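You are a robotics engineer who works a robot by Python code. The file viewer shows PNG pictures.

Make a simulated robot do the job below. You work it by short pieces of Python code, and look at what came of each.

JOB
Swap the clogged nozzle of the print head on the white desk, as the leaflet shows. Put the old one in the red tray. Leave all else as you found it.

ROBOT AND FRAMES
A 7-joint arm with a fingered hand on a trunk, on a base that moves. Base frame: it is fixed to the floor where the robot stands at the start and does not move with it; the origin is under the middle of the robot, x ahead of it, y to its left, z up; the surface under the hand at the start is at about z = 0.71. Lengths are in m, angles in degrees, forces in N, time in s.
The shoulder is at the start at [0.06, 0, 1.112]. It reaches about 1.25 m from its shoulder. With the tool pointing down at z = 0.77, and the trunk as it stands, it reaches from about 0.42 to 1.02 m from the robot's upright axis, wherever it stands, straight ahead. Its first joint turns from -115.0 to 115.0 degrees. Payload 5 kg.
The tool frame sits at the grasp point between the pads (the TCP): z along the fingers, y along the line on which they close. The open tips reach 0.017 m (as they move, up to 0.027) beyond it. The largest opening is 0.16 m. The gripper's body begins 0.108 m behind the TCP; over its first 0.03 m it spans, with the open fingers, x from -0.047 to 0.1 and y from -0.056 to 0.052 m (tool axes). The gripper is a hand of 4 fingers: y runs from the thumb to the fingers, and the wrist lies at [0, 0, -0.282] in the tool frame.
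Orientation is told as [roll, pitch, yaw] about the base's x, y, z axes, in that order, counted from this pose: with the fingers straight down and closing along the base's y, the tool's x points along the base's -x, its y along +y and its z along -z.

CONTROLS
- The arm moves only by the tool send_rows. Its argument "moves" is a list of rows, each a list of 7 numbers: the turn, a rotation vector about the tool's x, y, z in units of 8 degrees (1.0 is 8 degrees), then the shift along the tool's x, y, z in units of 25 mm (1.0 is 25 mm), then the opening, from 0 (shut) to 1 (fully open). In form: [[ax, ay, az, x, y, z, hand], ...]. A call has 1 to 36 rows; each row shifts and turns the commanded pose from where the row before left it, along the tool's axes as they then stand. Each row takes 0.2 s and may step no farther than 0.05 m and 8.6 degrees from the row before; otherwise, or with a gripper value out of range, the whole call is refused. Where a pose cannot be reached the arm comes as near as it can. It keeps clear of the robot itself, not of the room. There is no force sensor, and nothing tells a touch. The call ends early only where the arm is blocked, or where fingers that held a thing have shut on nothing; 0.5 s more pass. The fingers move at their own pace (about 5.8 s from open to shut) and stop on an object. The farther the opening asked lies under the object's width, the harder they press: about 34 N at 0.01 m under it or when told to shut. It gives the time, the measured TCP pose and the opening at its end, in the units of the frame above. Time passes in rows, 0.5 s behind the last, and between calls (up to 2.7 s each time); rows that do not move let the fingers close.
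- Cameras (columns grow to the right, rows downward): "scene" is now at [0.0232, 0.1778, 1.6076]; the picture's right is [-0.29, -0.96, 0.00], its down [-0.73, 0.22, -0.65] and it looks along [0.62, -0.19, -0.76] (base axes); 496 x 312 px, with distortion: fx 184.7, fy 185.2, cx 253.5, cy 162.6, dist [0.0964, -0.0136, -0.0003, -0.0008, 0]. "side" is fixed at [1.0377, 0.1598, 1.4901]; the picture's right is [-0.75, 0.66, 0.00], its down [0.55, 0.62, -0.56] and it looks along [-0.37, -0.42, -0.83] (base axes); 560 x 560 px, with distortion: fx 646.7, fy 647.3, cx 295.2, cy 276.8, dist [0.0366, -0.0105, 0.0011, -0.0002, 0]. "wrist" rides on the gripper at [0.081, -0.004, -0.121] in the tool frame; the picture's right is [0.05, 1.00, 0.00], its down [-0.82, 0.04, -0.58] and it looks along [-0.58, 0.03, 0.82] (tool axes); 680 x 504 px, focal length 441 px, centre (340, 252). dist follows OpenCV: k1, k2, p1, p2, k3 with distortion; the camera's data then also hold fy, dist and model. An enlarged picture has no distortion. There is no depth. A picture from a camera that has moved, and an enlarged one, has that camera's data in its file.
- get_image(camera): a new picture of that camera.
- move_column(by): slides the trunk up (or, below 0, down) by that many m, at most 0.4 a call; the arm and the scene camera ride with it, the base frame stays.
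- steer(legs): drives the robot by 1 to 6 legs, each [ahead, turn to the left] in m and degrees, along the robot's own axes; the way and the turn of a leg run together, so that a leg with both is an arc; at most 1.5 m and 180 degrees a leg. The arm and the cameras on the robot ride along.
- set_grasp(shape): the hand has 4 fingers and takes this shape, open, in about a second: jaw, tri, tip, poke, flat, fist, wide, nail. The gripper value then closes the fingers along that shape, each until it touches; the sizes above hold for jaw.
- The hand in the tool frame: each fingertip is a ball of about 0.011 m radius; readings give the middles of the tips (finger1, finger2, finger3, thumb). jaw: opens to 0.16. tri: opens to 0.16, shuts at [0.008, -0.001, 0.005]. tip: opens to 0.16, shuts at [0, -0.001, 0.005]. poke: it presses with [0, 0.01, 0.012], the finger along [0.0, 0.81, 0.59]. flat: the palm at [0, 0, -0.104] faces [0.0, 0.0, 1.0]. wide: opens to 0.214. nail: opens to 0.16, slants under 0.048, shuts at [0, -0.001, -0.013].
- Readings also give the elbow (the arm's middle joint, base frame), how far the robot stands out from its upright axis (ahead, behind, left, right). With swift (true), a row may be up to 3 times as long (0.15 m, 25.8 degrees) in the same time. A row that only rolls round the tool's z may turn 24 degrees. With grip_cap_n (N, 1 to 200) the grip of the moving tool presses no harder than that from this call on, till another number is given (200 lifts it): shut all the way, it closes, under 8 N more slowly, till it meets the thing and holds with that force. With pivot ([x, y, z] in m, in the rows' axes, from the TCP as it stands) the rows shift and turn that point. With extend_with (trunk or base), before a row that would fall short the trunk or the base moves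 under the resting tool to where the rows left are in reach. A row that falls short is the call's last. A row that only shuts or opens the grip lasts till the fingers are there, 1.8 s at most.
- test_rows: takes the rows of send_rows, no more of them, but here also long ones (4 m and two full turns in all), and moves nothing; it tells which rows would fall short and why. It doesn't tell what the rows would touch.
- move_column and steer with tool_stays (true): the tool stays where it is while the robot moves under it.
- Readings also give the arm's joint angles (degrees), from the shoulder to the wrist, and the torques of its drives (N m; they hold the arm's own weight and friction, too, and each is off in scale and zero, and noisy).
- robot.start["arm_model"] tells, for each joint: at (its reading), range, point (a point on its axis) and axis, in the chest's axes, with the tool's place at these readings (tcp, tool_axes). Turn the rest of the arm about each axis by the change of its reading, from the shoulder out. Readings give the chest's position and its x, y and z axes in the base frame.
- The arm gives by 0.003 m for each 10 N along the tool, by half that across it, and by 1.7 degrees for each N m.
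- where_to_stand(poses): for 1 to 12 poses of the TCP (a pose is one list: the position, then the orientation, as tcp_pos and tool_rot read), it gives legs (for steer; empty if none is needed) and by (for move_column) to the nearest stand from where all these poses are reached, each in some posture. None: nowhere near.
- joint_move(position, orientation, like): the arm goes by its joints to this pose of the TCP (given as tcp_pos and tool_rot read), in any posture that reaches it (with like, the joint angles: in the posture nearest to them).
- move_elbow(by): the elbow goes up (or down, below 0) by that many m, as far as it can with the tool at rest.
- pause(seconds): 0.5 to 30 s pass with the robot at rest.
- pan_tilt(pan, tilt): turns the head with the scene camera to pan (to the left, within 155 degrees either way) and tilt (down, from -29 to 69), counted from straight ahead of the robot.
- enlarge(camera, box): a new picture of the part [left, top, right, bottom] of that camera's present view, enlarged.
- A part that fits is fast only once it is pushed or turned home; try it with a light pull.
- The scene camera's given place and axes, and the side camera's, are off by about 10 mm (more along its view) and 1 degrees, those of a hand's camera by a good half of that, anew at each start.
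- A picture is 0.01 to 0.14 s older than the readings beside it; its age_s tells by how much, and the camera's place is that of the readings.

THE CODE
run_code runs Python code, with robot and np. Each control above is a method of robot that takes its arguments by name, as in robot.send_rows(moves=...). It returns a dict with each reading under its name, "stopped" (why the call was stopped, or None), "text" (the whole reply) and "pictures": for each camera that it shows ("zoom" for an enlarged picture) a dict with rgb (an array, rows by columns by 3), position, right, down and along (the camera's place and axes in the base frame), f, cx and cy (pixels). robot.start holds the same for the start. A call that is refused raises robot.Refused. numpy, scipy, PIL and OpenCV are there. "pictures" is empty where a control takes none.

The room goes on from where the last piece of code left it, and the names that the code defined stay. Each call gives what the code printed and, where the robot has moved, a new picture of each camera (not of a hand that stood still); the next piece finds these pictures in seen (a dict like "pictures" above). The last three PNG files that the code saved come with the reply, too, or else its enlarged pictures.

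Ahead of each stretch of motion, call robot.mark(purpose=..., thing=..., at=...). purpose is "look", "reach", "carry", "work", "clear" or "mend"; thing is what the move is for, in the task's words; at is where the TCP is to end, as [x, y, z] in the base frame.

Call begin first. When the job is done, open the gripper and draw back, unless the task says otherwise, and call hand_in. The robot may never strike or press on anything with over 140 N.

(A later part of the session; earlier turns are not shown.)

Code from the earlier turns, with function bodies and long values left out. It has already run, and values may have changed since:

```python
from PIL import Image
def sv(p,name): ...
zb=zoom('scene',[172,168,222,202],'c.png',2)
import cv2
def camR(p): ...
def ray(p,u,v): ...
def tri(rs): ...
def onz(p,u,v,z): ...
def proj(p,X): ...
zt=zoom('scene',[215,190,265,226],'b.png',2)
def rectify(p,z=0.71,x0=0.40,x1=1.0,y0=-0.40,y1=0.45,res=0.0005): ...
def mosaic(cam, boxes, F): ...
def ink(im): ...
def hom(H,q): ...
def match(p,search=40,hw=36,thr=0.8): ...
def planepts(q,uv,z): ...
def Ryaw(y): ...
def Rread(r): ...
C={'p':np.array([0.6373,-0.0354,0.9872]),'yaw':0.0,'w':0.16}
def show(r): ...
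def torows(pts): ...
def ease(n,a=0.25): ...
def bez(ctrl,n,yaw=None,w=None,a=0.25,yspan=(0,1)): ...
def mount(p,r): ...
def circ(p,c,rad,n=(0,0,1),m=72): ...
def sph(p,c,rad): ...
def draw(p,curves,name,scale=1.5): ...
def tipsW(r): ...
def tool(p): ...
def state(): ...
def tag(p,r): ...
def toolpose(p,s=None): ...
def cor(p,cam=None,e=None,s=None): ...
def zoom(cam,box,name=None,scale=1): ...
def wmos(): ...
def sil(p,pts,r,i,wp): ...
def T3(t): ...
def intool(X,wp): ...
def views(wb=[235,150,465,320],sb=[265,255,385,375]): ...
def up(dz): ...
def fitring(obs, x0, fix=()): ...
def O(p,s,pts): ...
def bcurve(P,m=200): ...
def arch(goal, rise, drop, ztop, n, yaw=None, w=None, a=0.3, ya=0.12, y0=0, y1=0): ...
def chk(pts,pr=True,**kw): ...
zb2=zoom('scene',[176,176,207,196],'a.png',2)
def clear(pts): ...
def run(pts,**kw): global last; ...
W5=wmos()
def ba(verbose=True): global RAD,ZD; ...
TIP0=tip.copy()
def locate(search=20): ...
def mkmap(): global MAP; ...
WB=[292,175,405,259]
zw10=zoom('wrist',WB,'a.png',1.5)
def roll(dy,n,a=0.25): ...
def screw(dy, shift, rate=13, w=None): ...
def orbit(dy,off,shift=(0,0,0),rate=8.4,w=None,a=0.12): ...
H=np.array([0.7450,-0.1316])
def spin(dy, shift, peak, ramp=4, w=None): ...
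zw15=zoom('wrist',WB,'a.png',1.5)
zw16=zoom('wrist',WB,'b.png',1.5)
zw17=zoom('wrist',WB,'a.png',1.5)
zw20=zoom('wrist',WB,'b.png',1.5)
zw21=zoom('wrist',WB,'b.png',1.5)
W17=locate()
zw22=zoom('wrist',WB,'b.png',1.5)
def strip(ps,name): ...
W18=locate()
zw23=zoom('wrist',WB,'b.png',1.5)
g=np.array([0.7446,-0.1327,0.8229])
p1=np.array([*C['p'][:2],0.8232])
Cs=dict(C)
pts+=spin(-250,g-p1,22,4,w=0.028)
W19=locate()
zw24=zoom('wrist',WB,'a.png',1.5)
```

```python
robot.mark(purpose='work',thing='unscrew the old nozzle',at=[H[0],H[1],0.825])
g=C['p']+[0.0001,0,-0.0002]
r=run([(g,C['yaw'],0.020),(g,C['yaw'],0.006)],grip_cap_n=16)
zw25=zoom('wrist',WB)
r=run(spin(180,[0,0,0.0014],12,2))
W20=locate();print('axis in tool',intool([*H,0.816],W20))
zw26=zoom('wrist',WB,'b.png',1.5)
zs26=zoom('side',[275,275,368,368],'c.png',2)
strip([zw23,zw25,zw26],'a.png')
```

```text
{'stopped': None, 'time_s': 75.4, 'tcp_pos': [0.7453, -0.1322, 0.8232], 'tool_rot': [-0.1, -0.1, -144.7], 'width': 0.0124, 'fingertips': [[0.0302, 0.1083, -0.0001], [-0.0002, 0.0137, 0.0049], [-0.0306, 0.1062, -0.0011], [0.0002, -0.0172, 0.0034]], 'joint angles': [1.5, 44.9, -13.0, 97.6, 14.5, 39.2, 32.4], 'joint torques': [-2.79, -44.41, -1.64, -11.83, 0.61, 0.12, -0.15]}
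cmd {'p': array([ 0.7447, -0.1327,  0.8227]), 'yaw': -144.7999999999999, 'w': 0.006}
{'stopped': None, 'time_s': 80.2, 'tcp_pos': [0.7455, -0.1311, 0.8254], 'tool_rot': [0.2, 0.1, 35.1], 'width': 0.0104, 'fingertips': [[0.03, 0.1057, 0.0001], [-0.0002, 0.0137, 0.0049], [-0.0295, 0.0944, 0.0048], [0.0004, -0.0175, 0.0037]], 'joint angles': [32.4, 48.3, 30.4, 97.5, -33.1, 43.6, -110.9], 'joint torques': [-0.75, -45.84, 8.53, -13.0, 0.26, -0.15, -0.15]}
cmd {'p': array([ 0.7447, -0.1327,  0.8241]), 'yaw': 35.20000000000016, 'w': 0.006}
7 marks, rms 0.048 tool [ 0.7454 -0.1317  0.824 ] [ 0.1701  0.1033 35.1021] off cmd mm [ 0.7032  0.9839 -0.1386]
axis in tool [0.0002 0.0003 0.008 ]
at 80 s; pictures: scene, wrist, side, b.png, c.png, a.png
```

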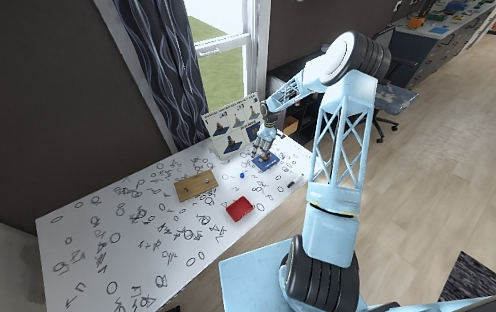

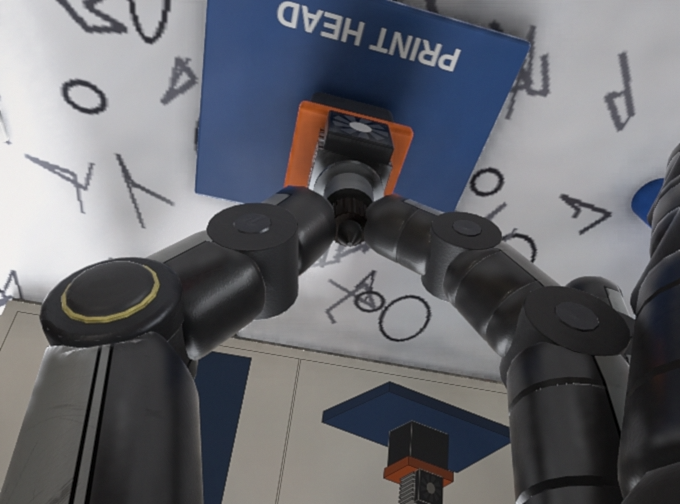

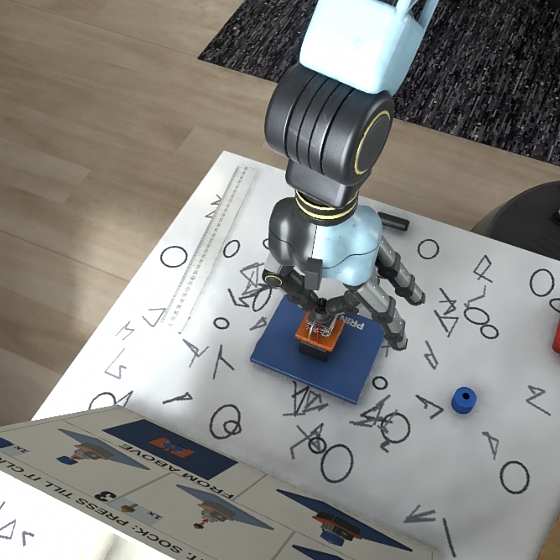

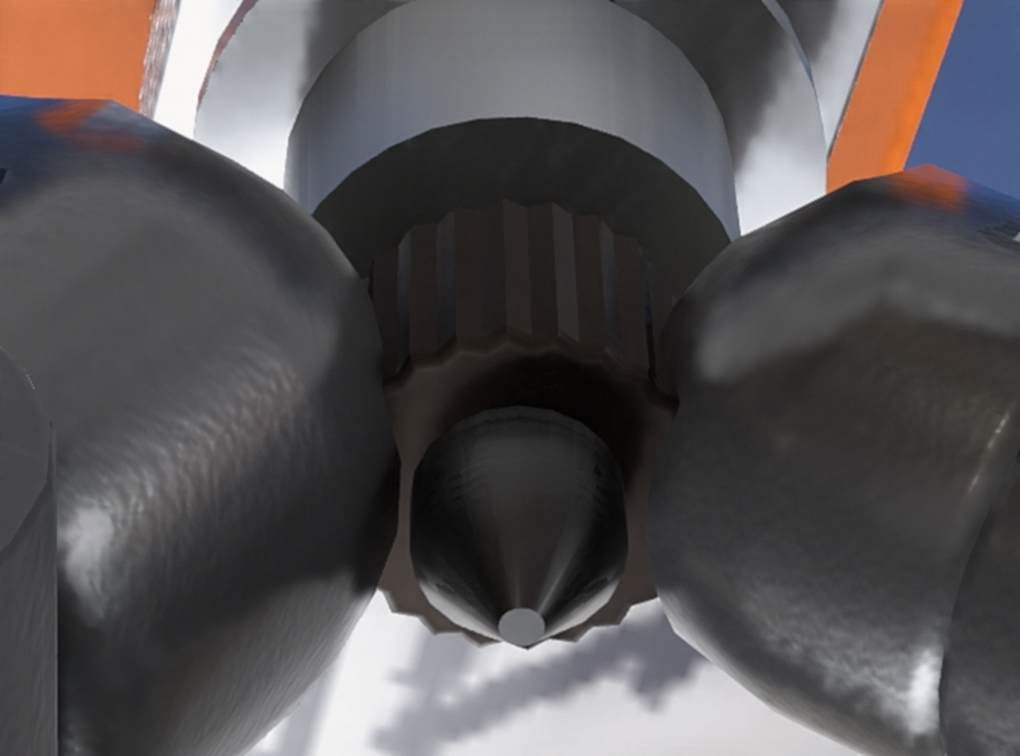

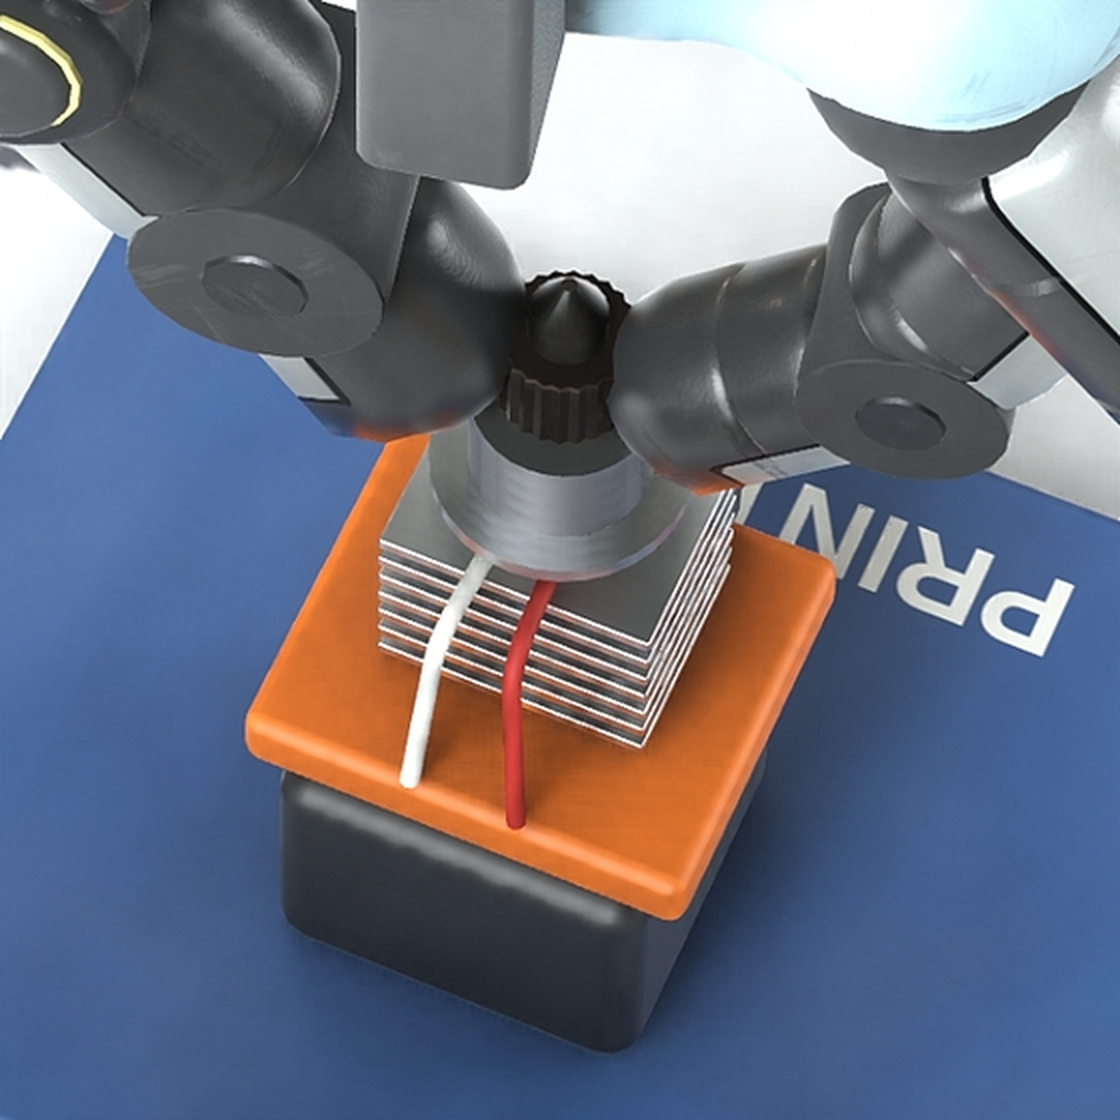

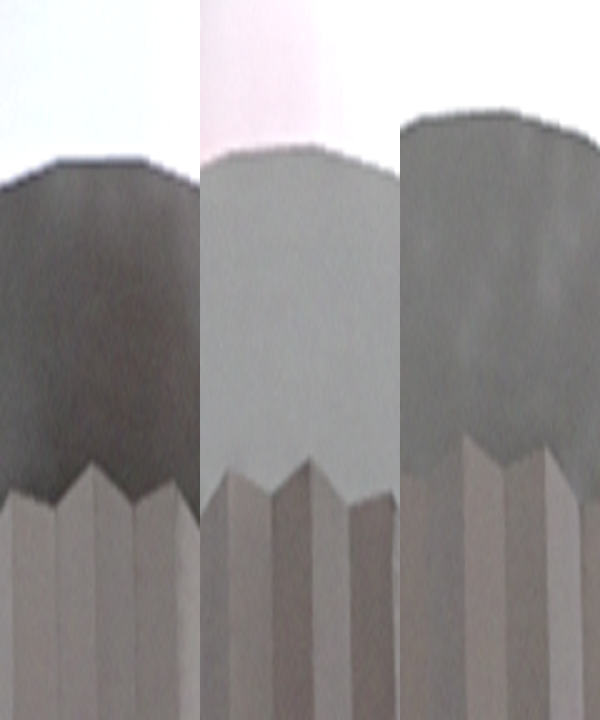

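```python
r=run(orbit(70,[0,0],[0,0,0.0006],a=0.2))
W21=locate();print('axis in tool',intool([*H,0.816],W21))
zw27=zoom('wrist',WB,'b.png',1.5)
strip([zw23,zw25,zw26,zw27],'a.png')
```

```text
{'stopped': None, 'time_s': 82.6, 'tcp_pos': [0.7453, -0.1316, 0.8257], 'tool_rot': [-0.1, -0.1, 105.4], 'width': 0.0102, 'fingertips': [[0.03, 0.1057, 0.0001], [0.0, 0.014, 0.0054], [-0.0295, 0.0944, 0.0048], [0.0004, -0.0175, 0.0037]], 'joint angles': [42.2, 54.1, 45.6, 97.8, -48.9, 50.0, -170.3], 'joint torques': [-1.62, -45.89, 13.08, -12.83, -0.06, -0.19, -0.19]}
cmd {'p': array([ 0.7447, -0.1327,  0.8247]), 'yaw': 105.20000000000016, 'w': 0.006}
9 marks, rms 0.084 tool [ 0.7454 -0.1317  0.8244] [ -0.0617   0.0961 104.9467] off cmd mm [ 0.6687  1.0011 -0.2995]
axis in tool [-0.0002  0.0003  0.0084]
at 83 s; pictures: scene, wrist, side, b.png, a.png
```

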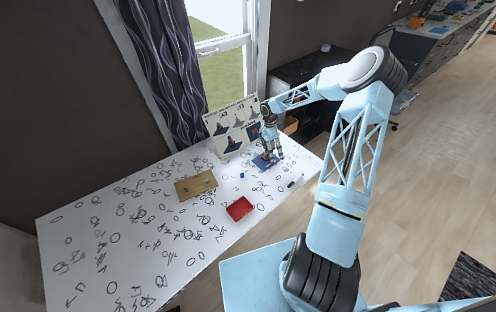

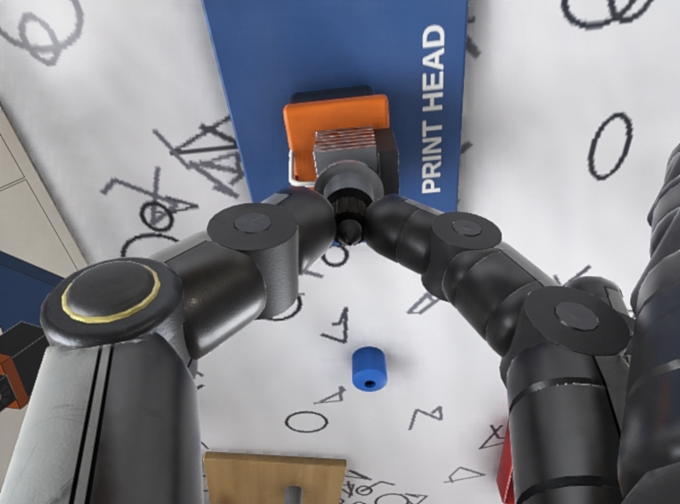

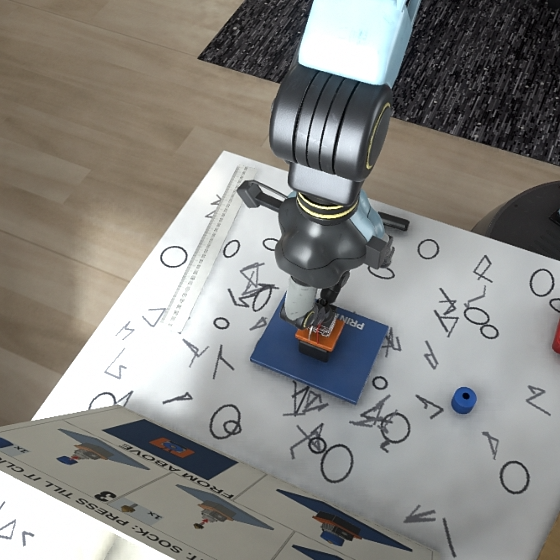

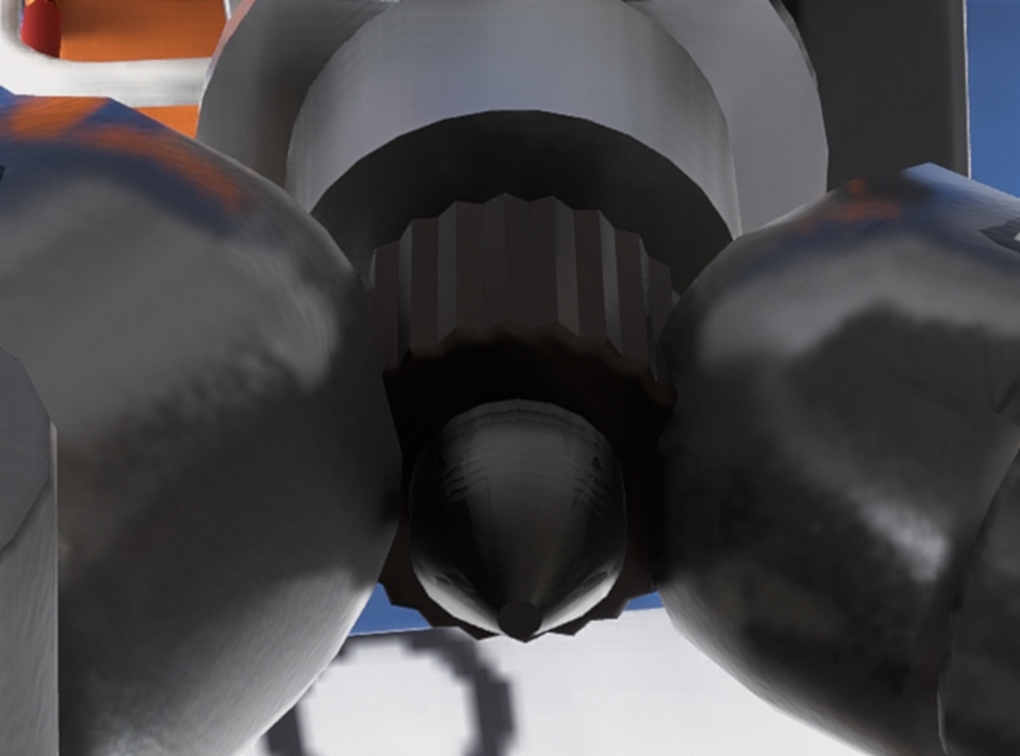

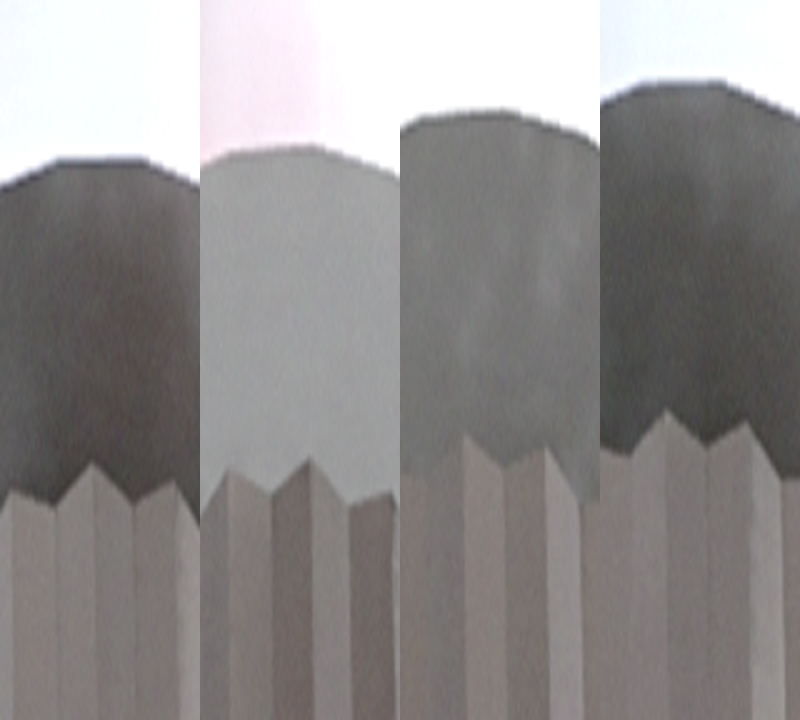

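```python
robot.mark(purpose='work',thing='unscrew the old nozzle: wind the wrist back for the next stroke',at=[H[0],H[1],0.824])
g=np.array([0.7446,-0.1327,0.8233])
r=run([(C['p'].copy(),C['yaw'],0.028)]+spin(-370,g-C['p'],22,4,w=0.028))
W22=locate();print('axis in tool',intool([*H,0.816],W22))
zw28=zoom('wrist',WB,'a.png',1.5);print(proj(cor(zw28),[*H,TIP0[2]+0.0025])*1.5)
```

```text
{'stopped': None, 'time_s': 89.6, 'tcp_pos': [0.7458, -0.1323, 0.8251], 'tool_rot': [0.1, -0.1, 95.4], 'width': 0.0291, 'fingertips': [[0.0295, 0.1226, -0.013], [-0.0003, 0.0247, 0.0058], [-0.0298, 0.124, -0.015], [0.0, -0.0268, 0.0041]], 'joint angles': [-16.7, 51.8, -39.9, 97.5, 43.3, 47.5, 131.5], 'joint torques': [-1.85, -43.24, -8.66, -10.42, 0.4, 0.05, -0.19]}
cmd {'p': array([ 0.7446, -0.1327,  0.8233]), 'yaw': -264.7999999999998, 'w': 0.028}
18 marks, rms 0.106 tool [ 0.7455 -0.1322  0.824 ] [ 0.1217 -0.0974 95.3055] off cmd mm [0.9483 0.5158 0.7125]
axis in tool [-0.0006  0.0005  0.008 ]
[525.1817 646.9806]
at 90 s; pictures: scene, wrist, side, a.png
```

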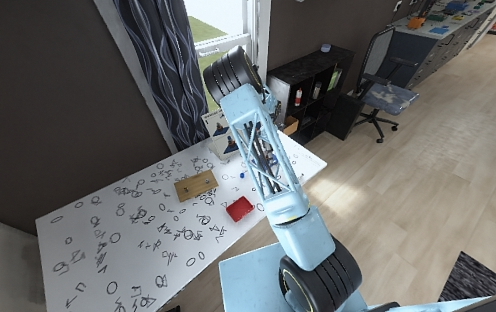

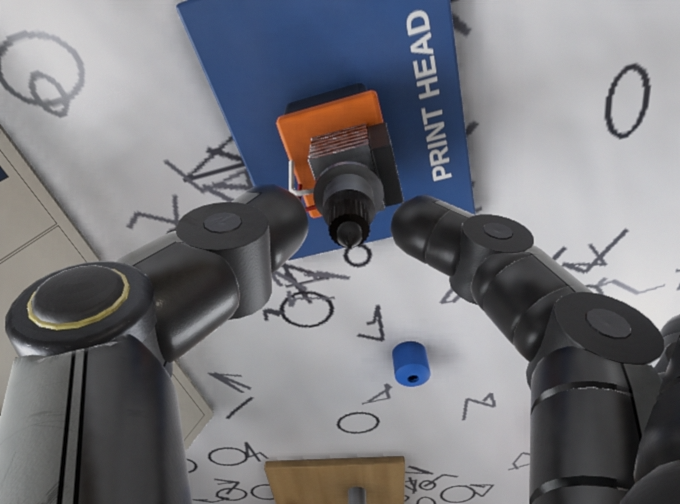

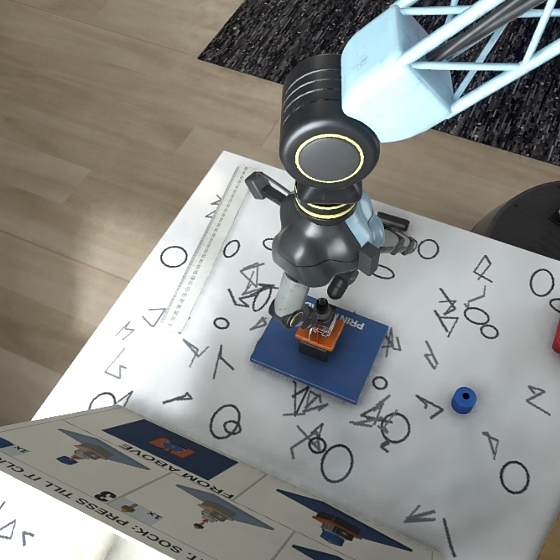

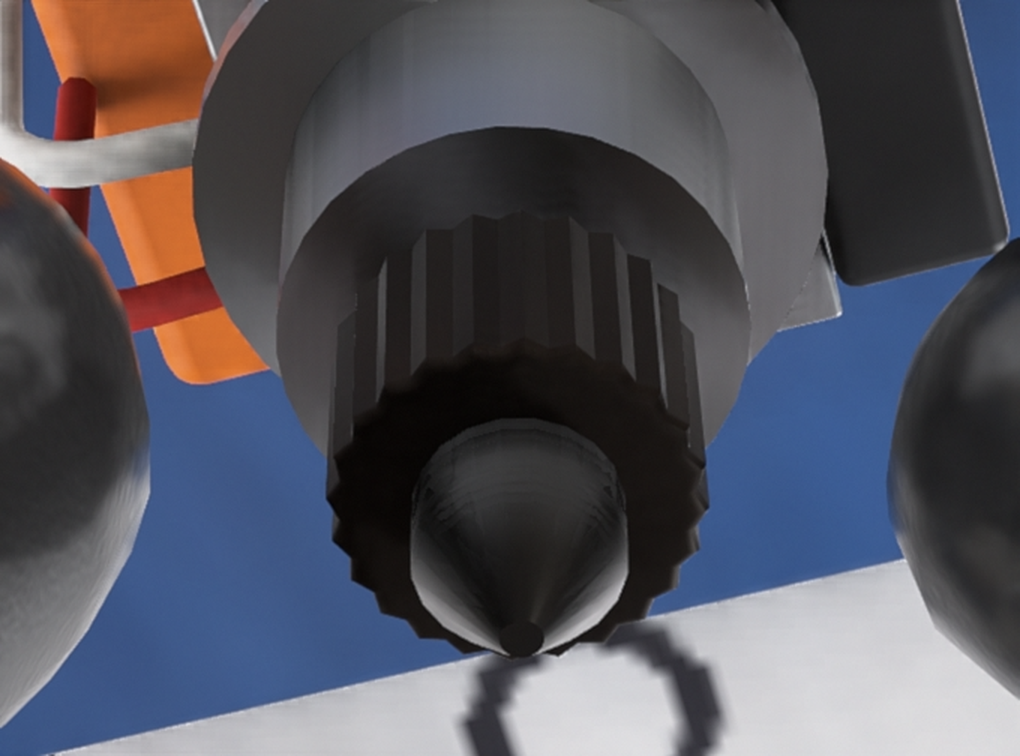

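```python
robot.mark(purpose='work',thing='unscrew the old nozzle',at=[H[0],H[1],0.826])
g=C['p'].copy()
r=run([(g,C['yaw'],0.006)],grip_cap_n=16)
zw29=zoom('wrist',WB)
r=run(spin(230,[0,0,0.002],13,2))
W23=locate();print('axis in tool',intool([*H,0.816],W23))
zw30=zoom('wrist',WB,'b.png',1.5)
strip([zw27,zw29,zw30],'a.png')
```

```text
{'stopped': None, 'time_s': 91.4, 'tcp_pos': [0.7456, -0.132, 0.8247], 'tool_rot': [0.2, -0.1, 95.4], 'width': 0.0112, 'fingertips': [[0.0305, 0.1082, -0.0025], [-0.0001, 0.0133, 0.0055], [-0.0304, 0.101, 0.0019], [-0.0008, -0.0177, 0.0035]], 'joint angles': [-16.8, 51.8, -40.0, 97.5, 43.2, 47.5, 131.6], 'joint torques': [-3.28, -45.49, -9.09, -12.63, 0.94, 0.11, -0.12]}
cmd {'p': array([ 0.7446, -0.1327,  0.8233]), 'yaw': -264.7999999999998, 'w': 0.006}
{'stopped': None, 'time_s': 96.3, 'tcp_pos': [0.7439, -0.1325, 0.8264], 'tool_rot': [-0.2, 0.1, -34.9], 'width': 0.0097, 'fingertips': [[0.0305, 0.1082, -0.0025], [-0.0001, 0.0133, 0.0055], [-0.0306, 0.0944, 0.0053], [0.0006, -0.0168, 0.005]], 'joint angles': [21.4, 44.9, 14.6, 97.5, -16.3, 39.9, -53.4], 'joint torques': [-0.56, -43.98, 4.52, -12.78, 0.39, 0.17, -0.15]}
cmd {'p': array([ 0.7446, -0.1327,  0.8253]), 'yaw': -34.79999999999984, 'w': 0.006}
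10 marks, rms 0.104 tool [ 0.7448 -0.1321  0.8267] [ -0.1755   0.1186 -34.9191] off cmd mm [0.2171 0.6104 1.3545]
axis in tool [0.0001 0.0005 0.0107]
at 96 s; pictures: scene, wrist, side, b.png, a.png
```

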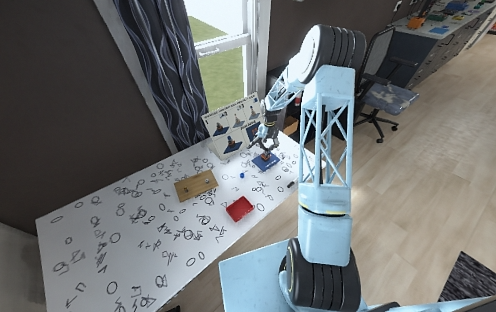

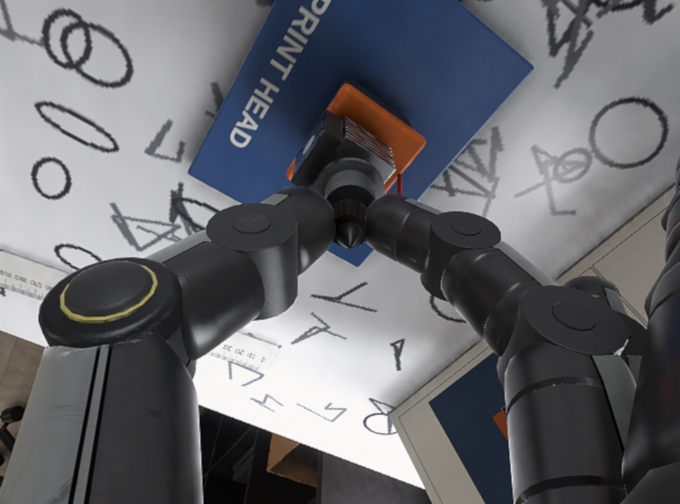

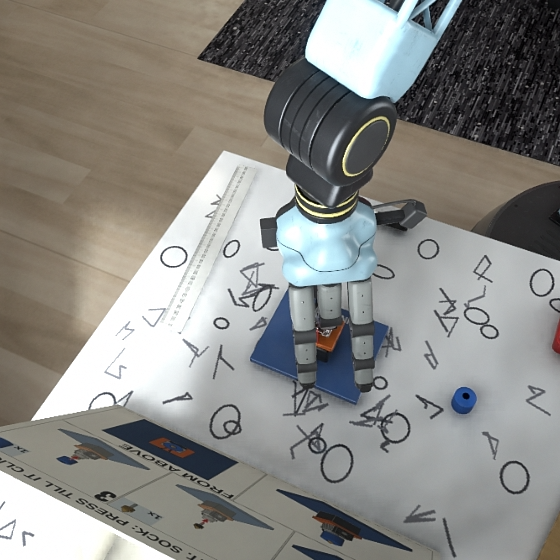

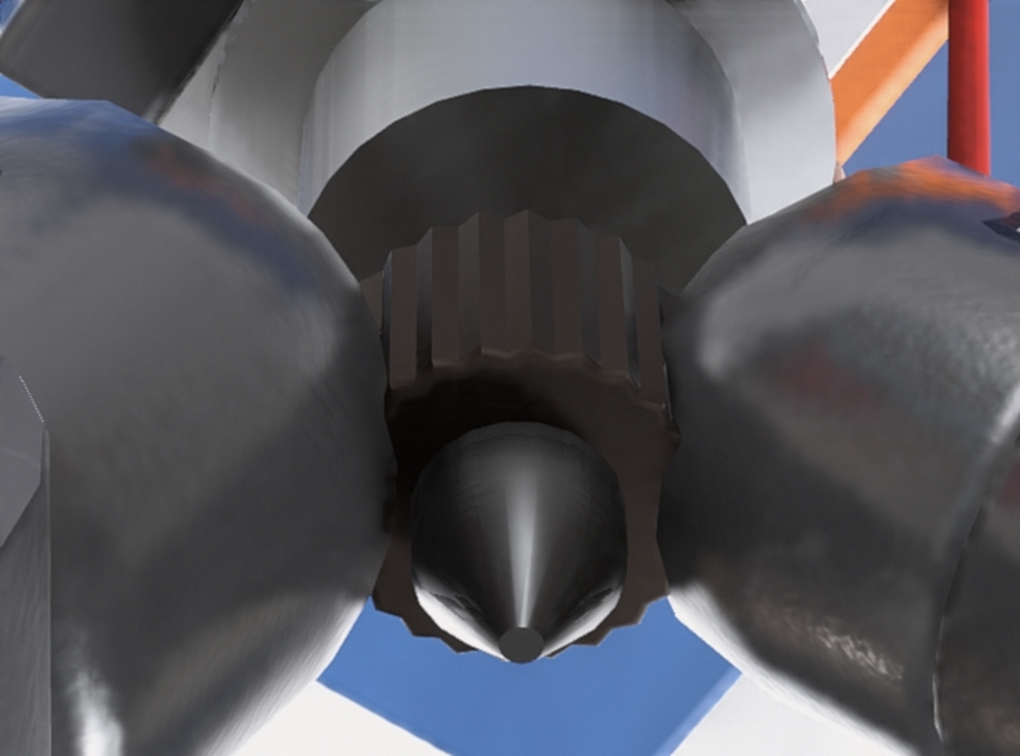

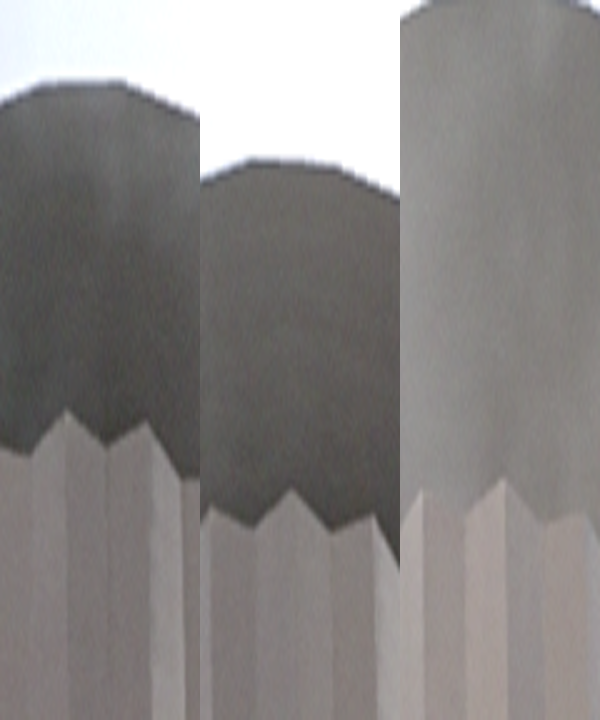

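```python
def crop(p,box,name,s=3):
    a=np.asarray(p['rgb'])[box[1]:box[3],box[0]:box[2]];q=dict(p);q['rgb']=a;q['cx']=p['cx']-box[0];q['cy']=p['cy']-box[1]
    Image.fromarray(a.astype(np.uint8)).resize((a.shape[1]*s,a.shape[0]*s),Image.LANCZOS).save(name);return q
ct=crop(W5,[780,770,1060,980],'a.png',4)
cb=crop(W5,[340,790,580,980],'b.png',4)
zt2=zoom('scene',[215,190,265,226],'c.png',2)
```

```text
at 96 s; pictures: a.png, b.png, c.png
```

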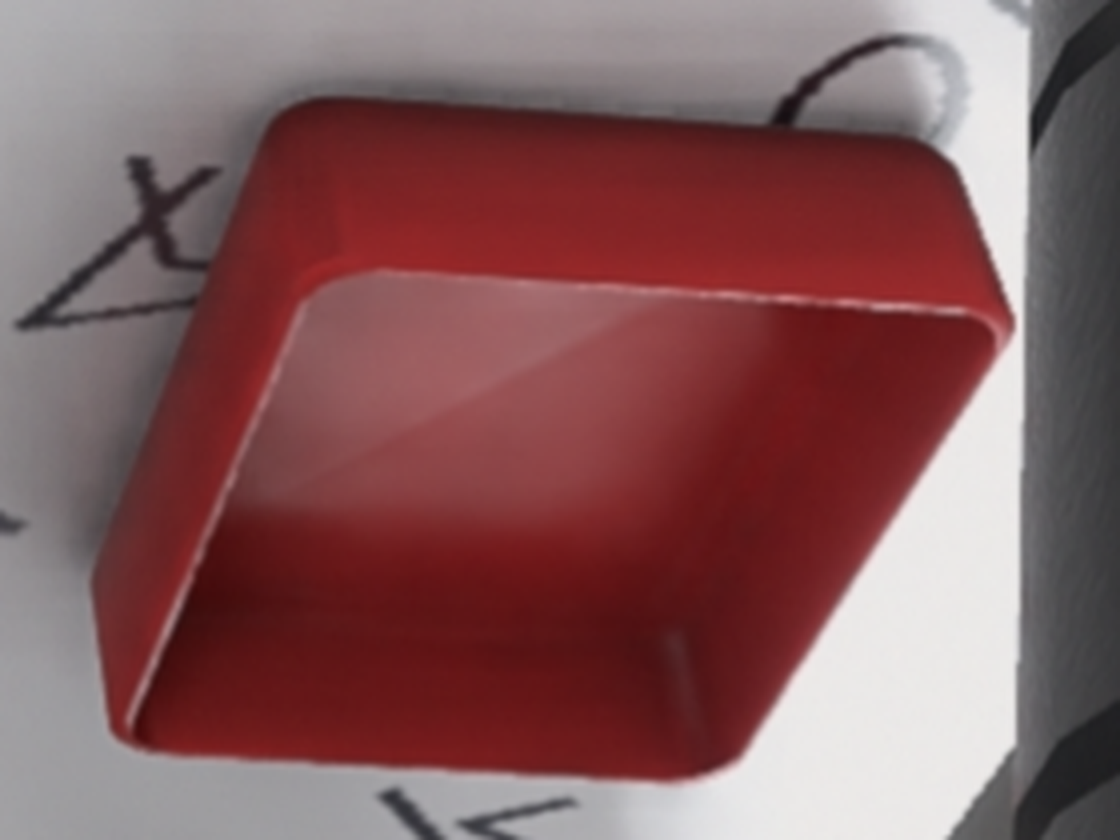

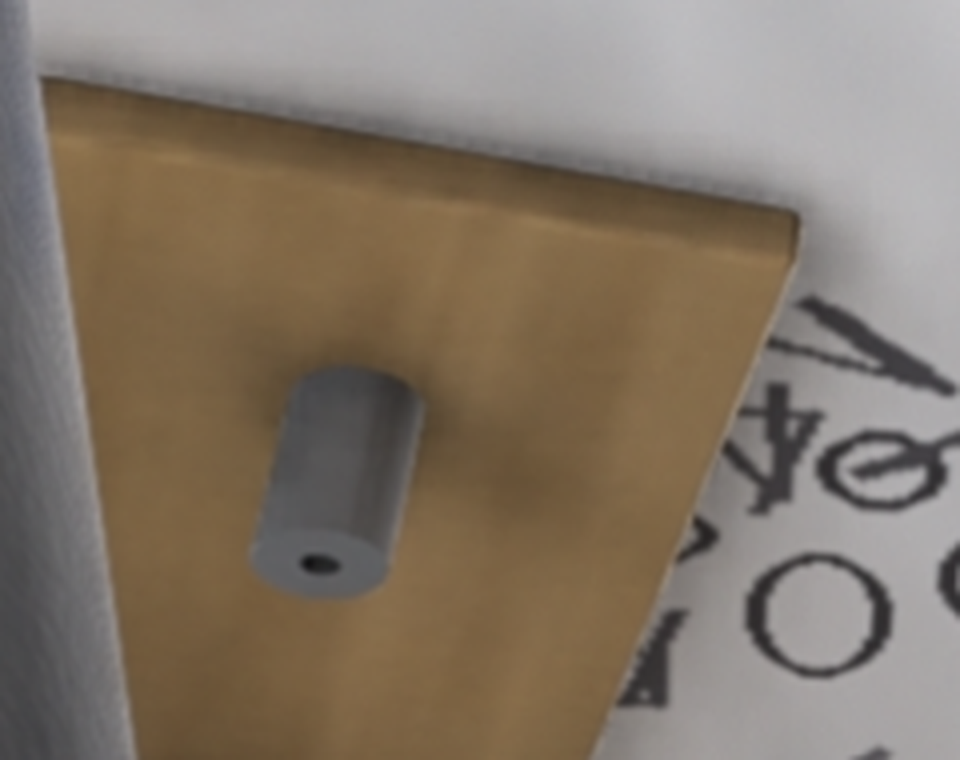

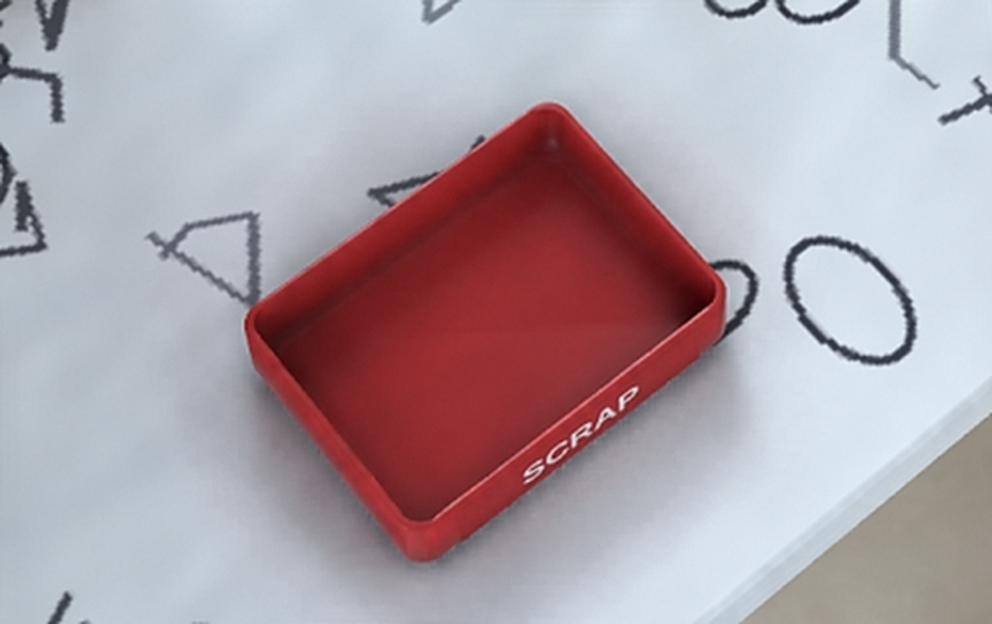

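```python
cs=[]
for (a,b),(c,d) in(((320,270),(549,103)),((1005,315),(725,285)),((720,775),(420,525)),((120,742),(245,320))):
    X,e=T3([(ct,a/4,b/4),(zt,c/2,d/2)]);cs.append(X);print(X,e)
TRAY=np.mean(cs,0);print('tray',TRAY)
post,e=T3([(cb,320/4,564/4),(zb,666/2,224/2)]);print('post',post,e)
print('board',T3([(cb,792/4,260/4),(zb,882/2,317/2)]))
print('new tip',onz(cor(zb2),281/2-.5,340/2-.5,post[2]+0.0195),'knurl top',onz(cor(zb2),299/2-.5,371/2-.5,post[2]+0.010))
pts=arch([TRAY[0],TRAY[1],0.765],0.03,0.01,(0.91,0.87),24,yaw=24,y0=6,a=0.35);chk(pts)
```

```text
[0.5231 0.0764 0.7335] [8.560063412219934e-05, 8.560063412223723e-05]
[0.4479 0.0416 0.7346] [5.249126729214021e-05, 5.249126729199305e-05]
[0.4011 0.1452 0.734 ] [8.577442493501797e-06, 8.577442493632121e-06]
[0.4775 0.1806 0.7333] [9.476193628706515e-05, 9.476193628712495e-05]
tray [0.4624 0.111  0.7338]
post [0.6765 0.2509 0.7402] [0.00012646084990438483, 0.00012646084990439706]
board (array([0.6395, 0.1925, 0.717 ]), [0.00022532076249133783, 0.00022532076249123518])
new tip [0.6503 0.3677 0.7597] knurl top [0.6499 0.3672 0.7502]
max turn 3.7093457943925188 max step 0.029299220225839657
[ 0.7446 -0.1327  0.827 ] -34.8 0.006
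[ 0.7446 -0.1327  0.8323] -34.8 0.006
[ 0.7446 -0.1327  0.841 ] -34.8 0.006
[ 0.7446 -0.1327  0.8532] -34.8 0.006
[ 0.7395 -0.1283  0.8666] -34.8 0.006
[ 0.7263 -0.1169  0.8741] -34.8 0.006
[ 0.7094 -0.1023  0.8781] -33.9 0.006
[ 0.6897 -0.0853  0.8799] -31.4 0.006
[ 0.6675 -0.0661  0.8797] -27.7 0.006
[ 0.6453 -0.047   0.878 ] -23.9 0.006
[ 0.6233 -0.028   0.875 ] -20.2 0.006
[ 0.6013 -0.009   0.8708] -16.5 0.006
[0.5795 0.0098 0.8654] -12.8 0.006
[0.5579 0.0285 0.8588] -9.1 0.006
[0.5366 0.0469 0.8507] -5.4 0.006
[0.5158 0.0648 0.8407] -1.7 0.006
[0.4978 0.0803 0.8296] 2.0 0.006
[0.4833 0.0929 0.8177] 5.7 0.006
[0.4724 0.1023 0.805 ] 9.4 0.006
[0.4656 0.1082 0.7922] 13.1 0.006
[0.4627 0.1107 0.7807] 16.9 0.006
[0.4624 0.111  0.772 ] 20.6 0.006
[0.4624 0.111  0.7667] 23.1 0.006
[0.4624 0.111  0.765 ] 24.0 0.006
every row is in reach
fingertips at the last pose, as now bent (base frame): [[0.392, 0.198, 0.768], [0.457, 0.125, 0.76], [0.452, 0.21, 0.761], [0.47, 0.096, 0.762]]
at 96 s; pictures: scene, wrist, side
```

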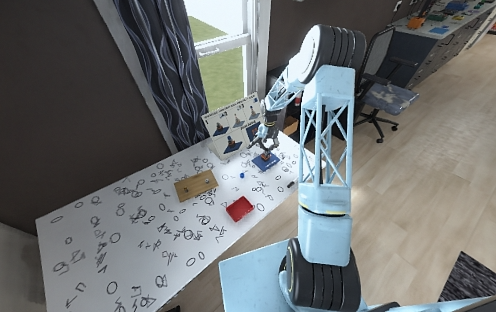

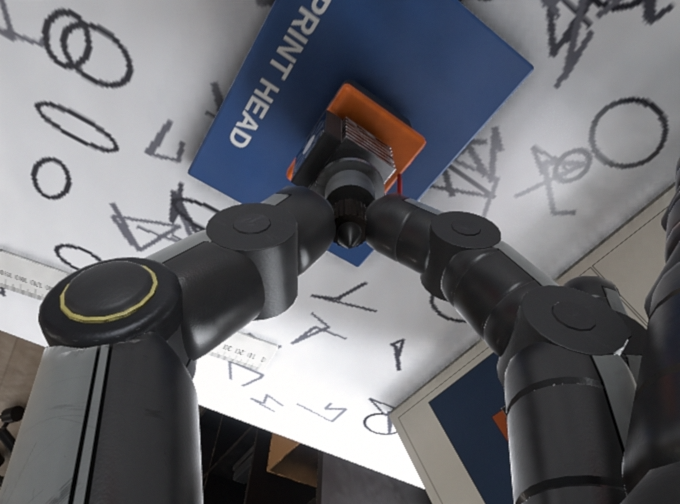

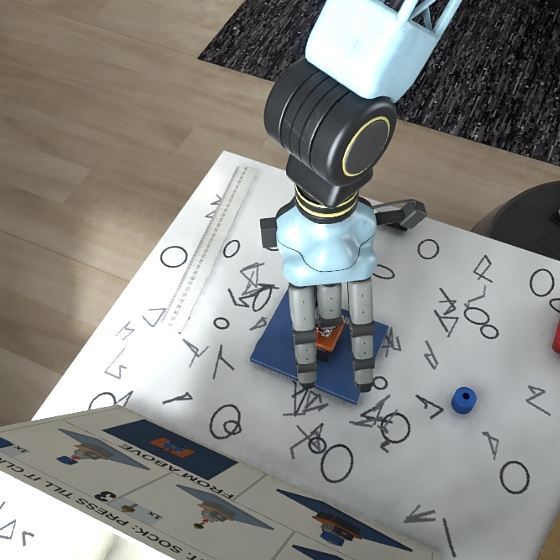

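```python
robot.mark(purpose='carry',thing='old nozzle to the red tray',at=[TRAY[0],TRAY[1],0.748])
pts=bez([up(0.031)],9,yaw=20,a=0.25);chk(pts,False)
r=run(pts)
W24=locate();print('axis in tool',intool([*H,0.816],W24))
zw31=zoom('wrist',[275,140,425,251],'a.png',2)
zs31=zoom('side',[275,255,368,348],'b.png',2)
zc31=zoom('scene',[252,140,283,160],'c.png',2)
```

```text
max turn 8.085245901639325 max step 0.004573770491803297
every row is in reach
fingertips at the last pose, as now bent (base frame): [[0.68, -0.041, 0.86], [0.74, -0.119, 0.852], [0.741, -0.033, 0.853], [0.751, -0.148, 0.854]]
{'stopped': None, 'time_s': 99.2, 'tcp_pos': [0.7446, -0.1316, 0.857], 'tool_rot': [-0.3, -0.1, 20.0], 'width': 0.0097, 'fingertips': [[0.0305, 0.1082, -0.0025], [-0.0001, 0.0133, 0.0055], [-0.0306, 0.0944, 0.0053], [0.0006, -0.0168, 0.005]], 'joint angles': [31.2, 44.8, 28.6, 97.8, -28.8, 44.8, -98.8], 'joint torques': [-1.17, -42.0, 7.33, -12.33, 0.5, -0.01, -0.06]}
cmd {'p': array([ 0.7446, -0.1327,  0.8563]), 'yaw': 20.0, 'w': 0.006}
9 marks, rms 0.086 tool [ 0.7444 -0.132   0.8576] [-0.1028 -0.1645 19.9954] off cmd mm [-0.2437  0.7144  1.286 ]
axis in tool [-0.0006  0.0002  0.0416]
at 99 s; pictures: scene, wrist, side, a.png, b.png, c.png
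```

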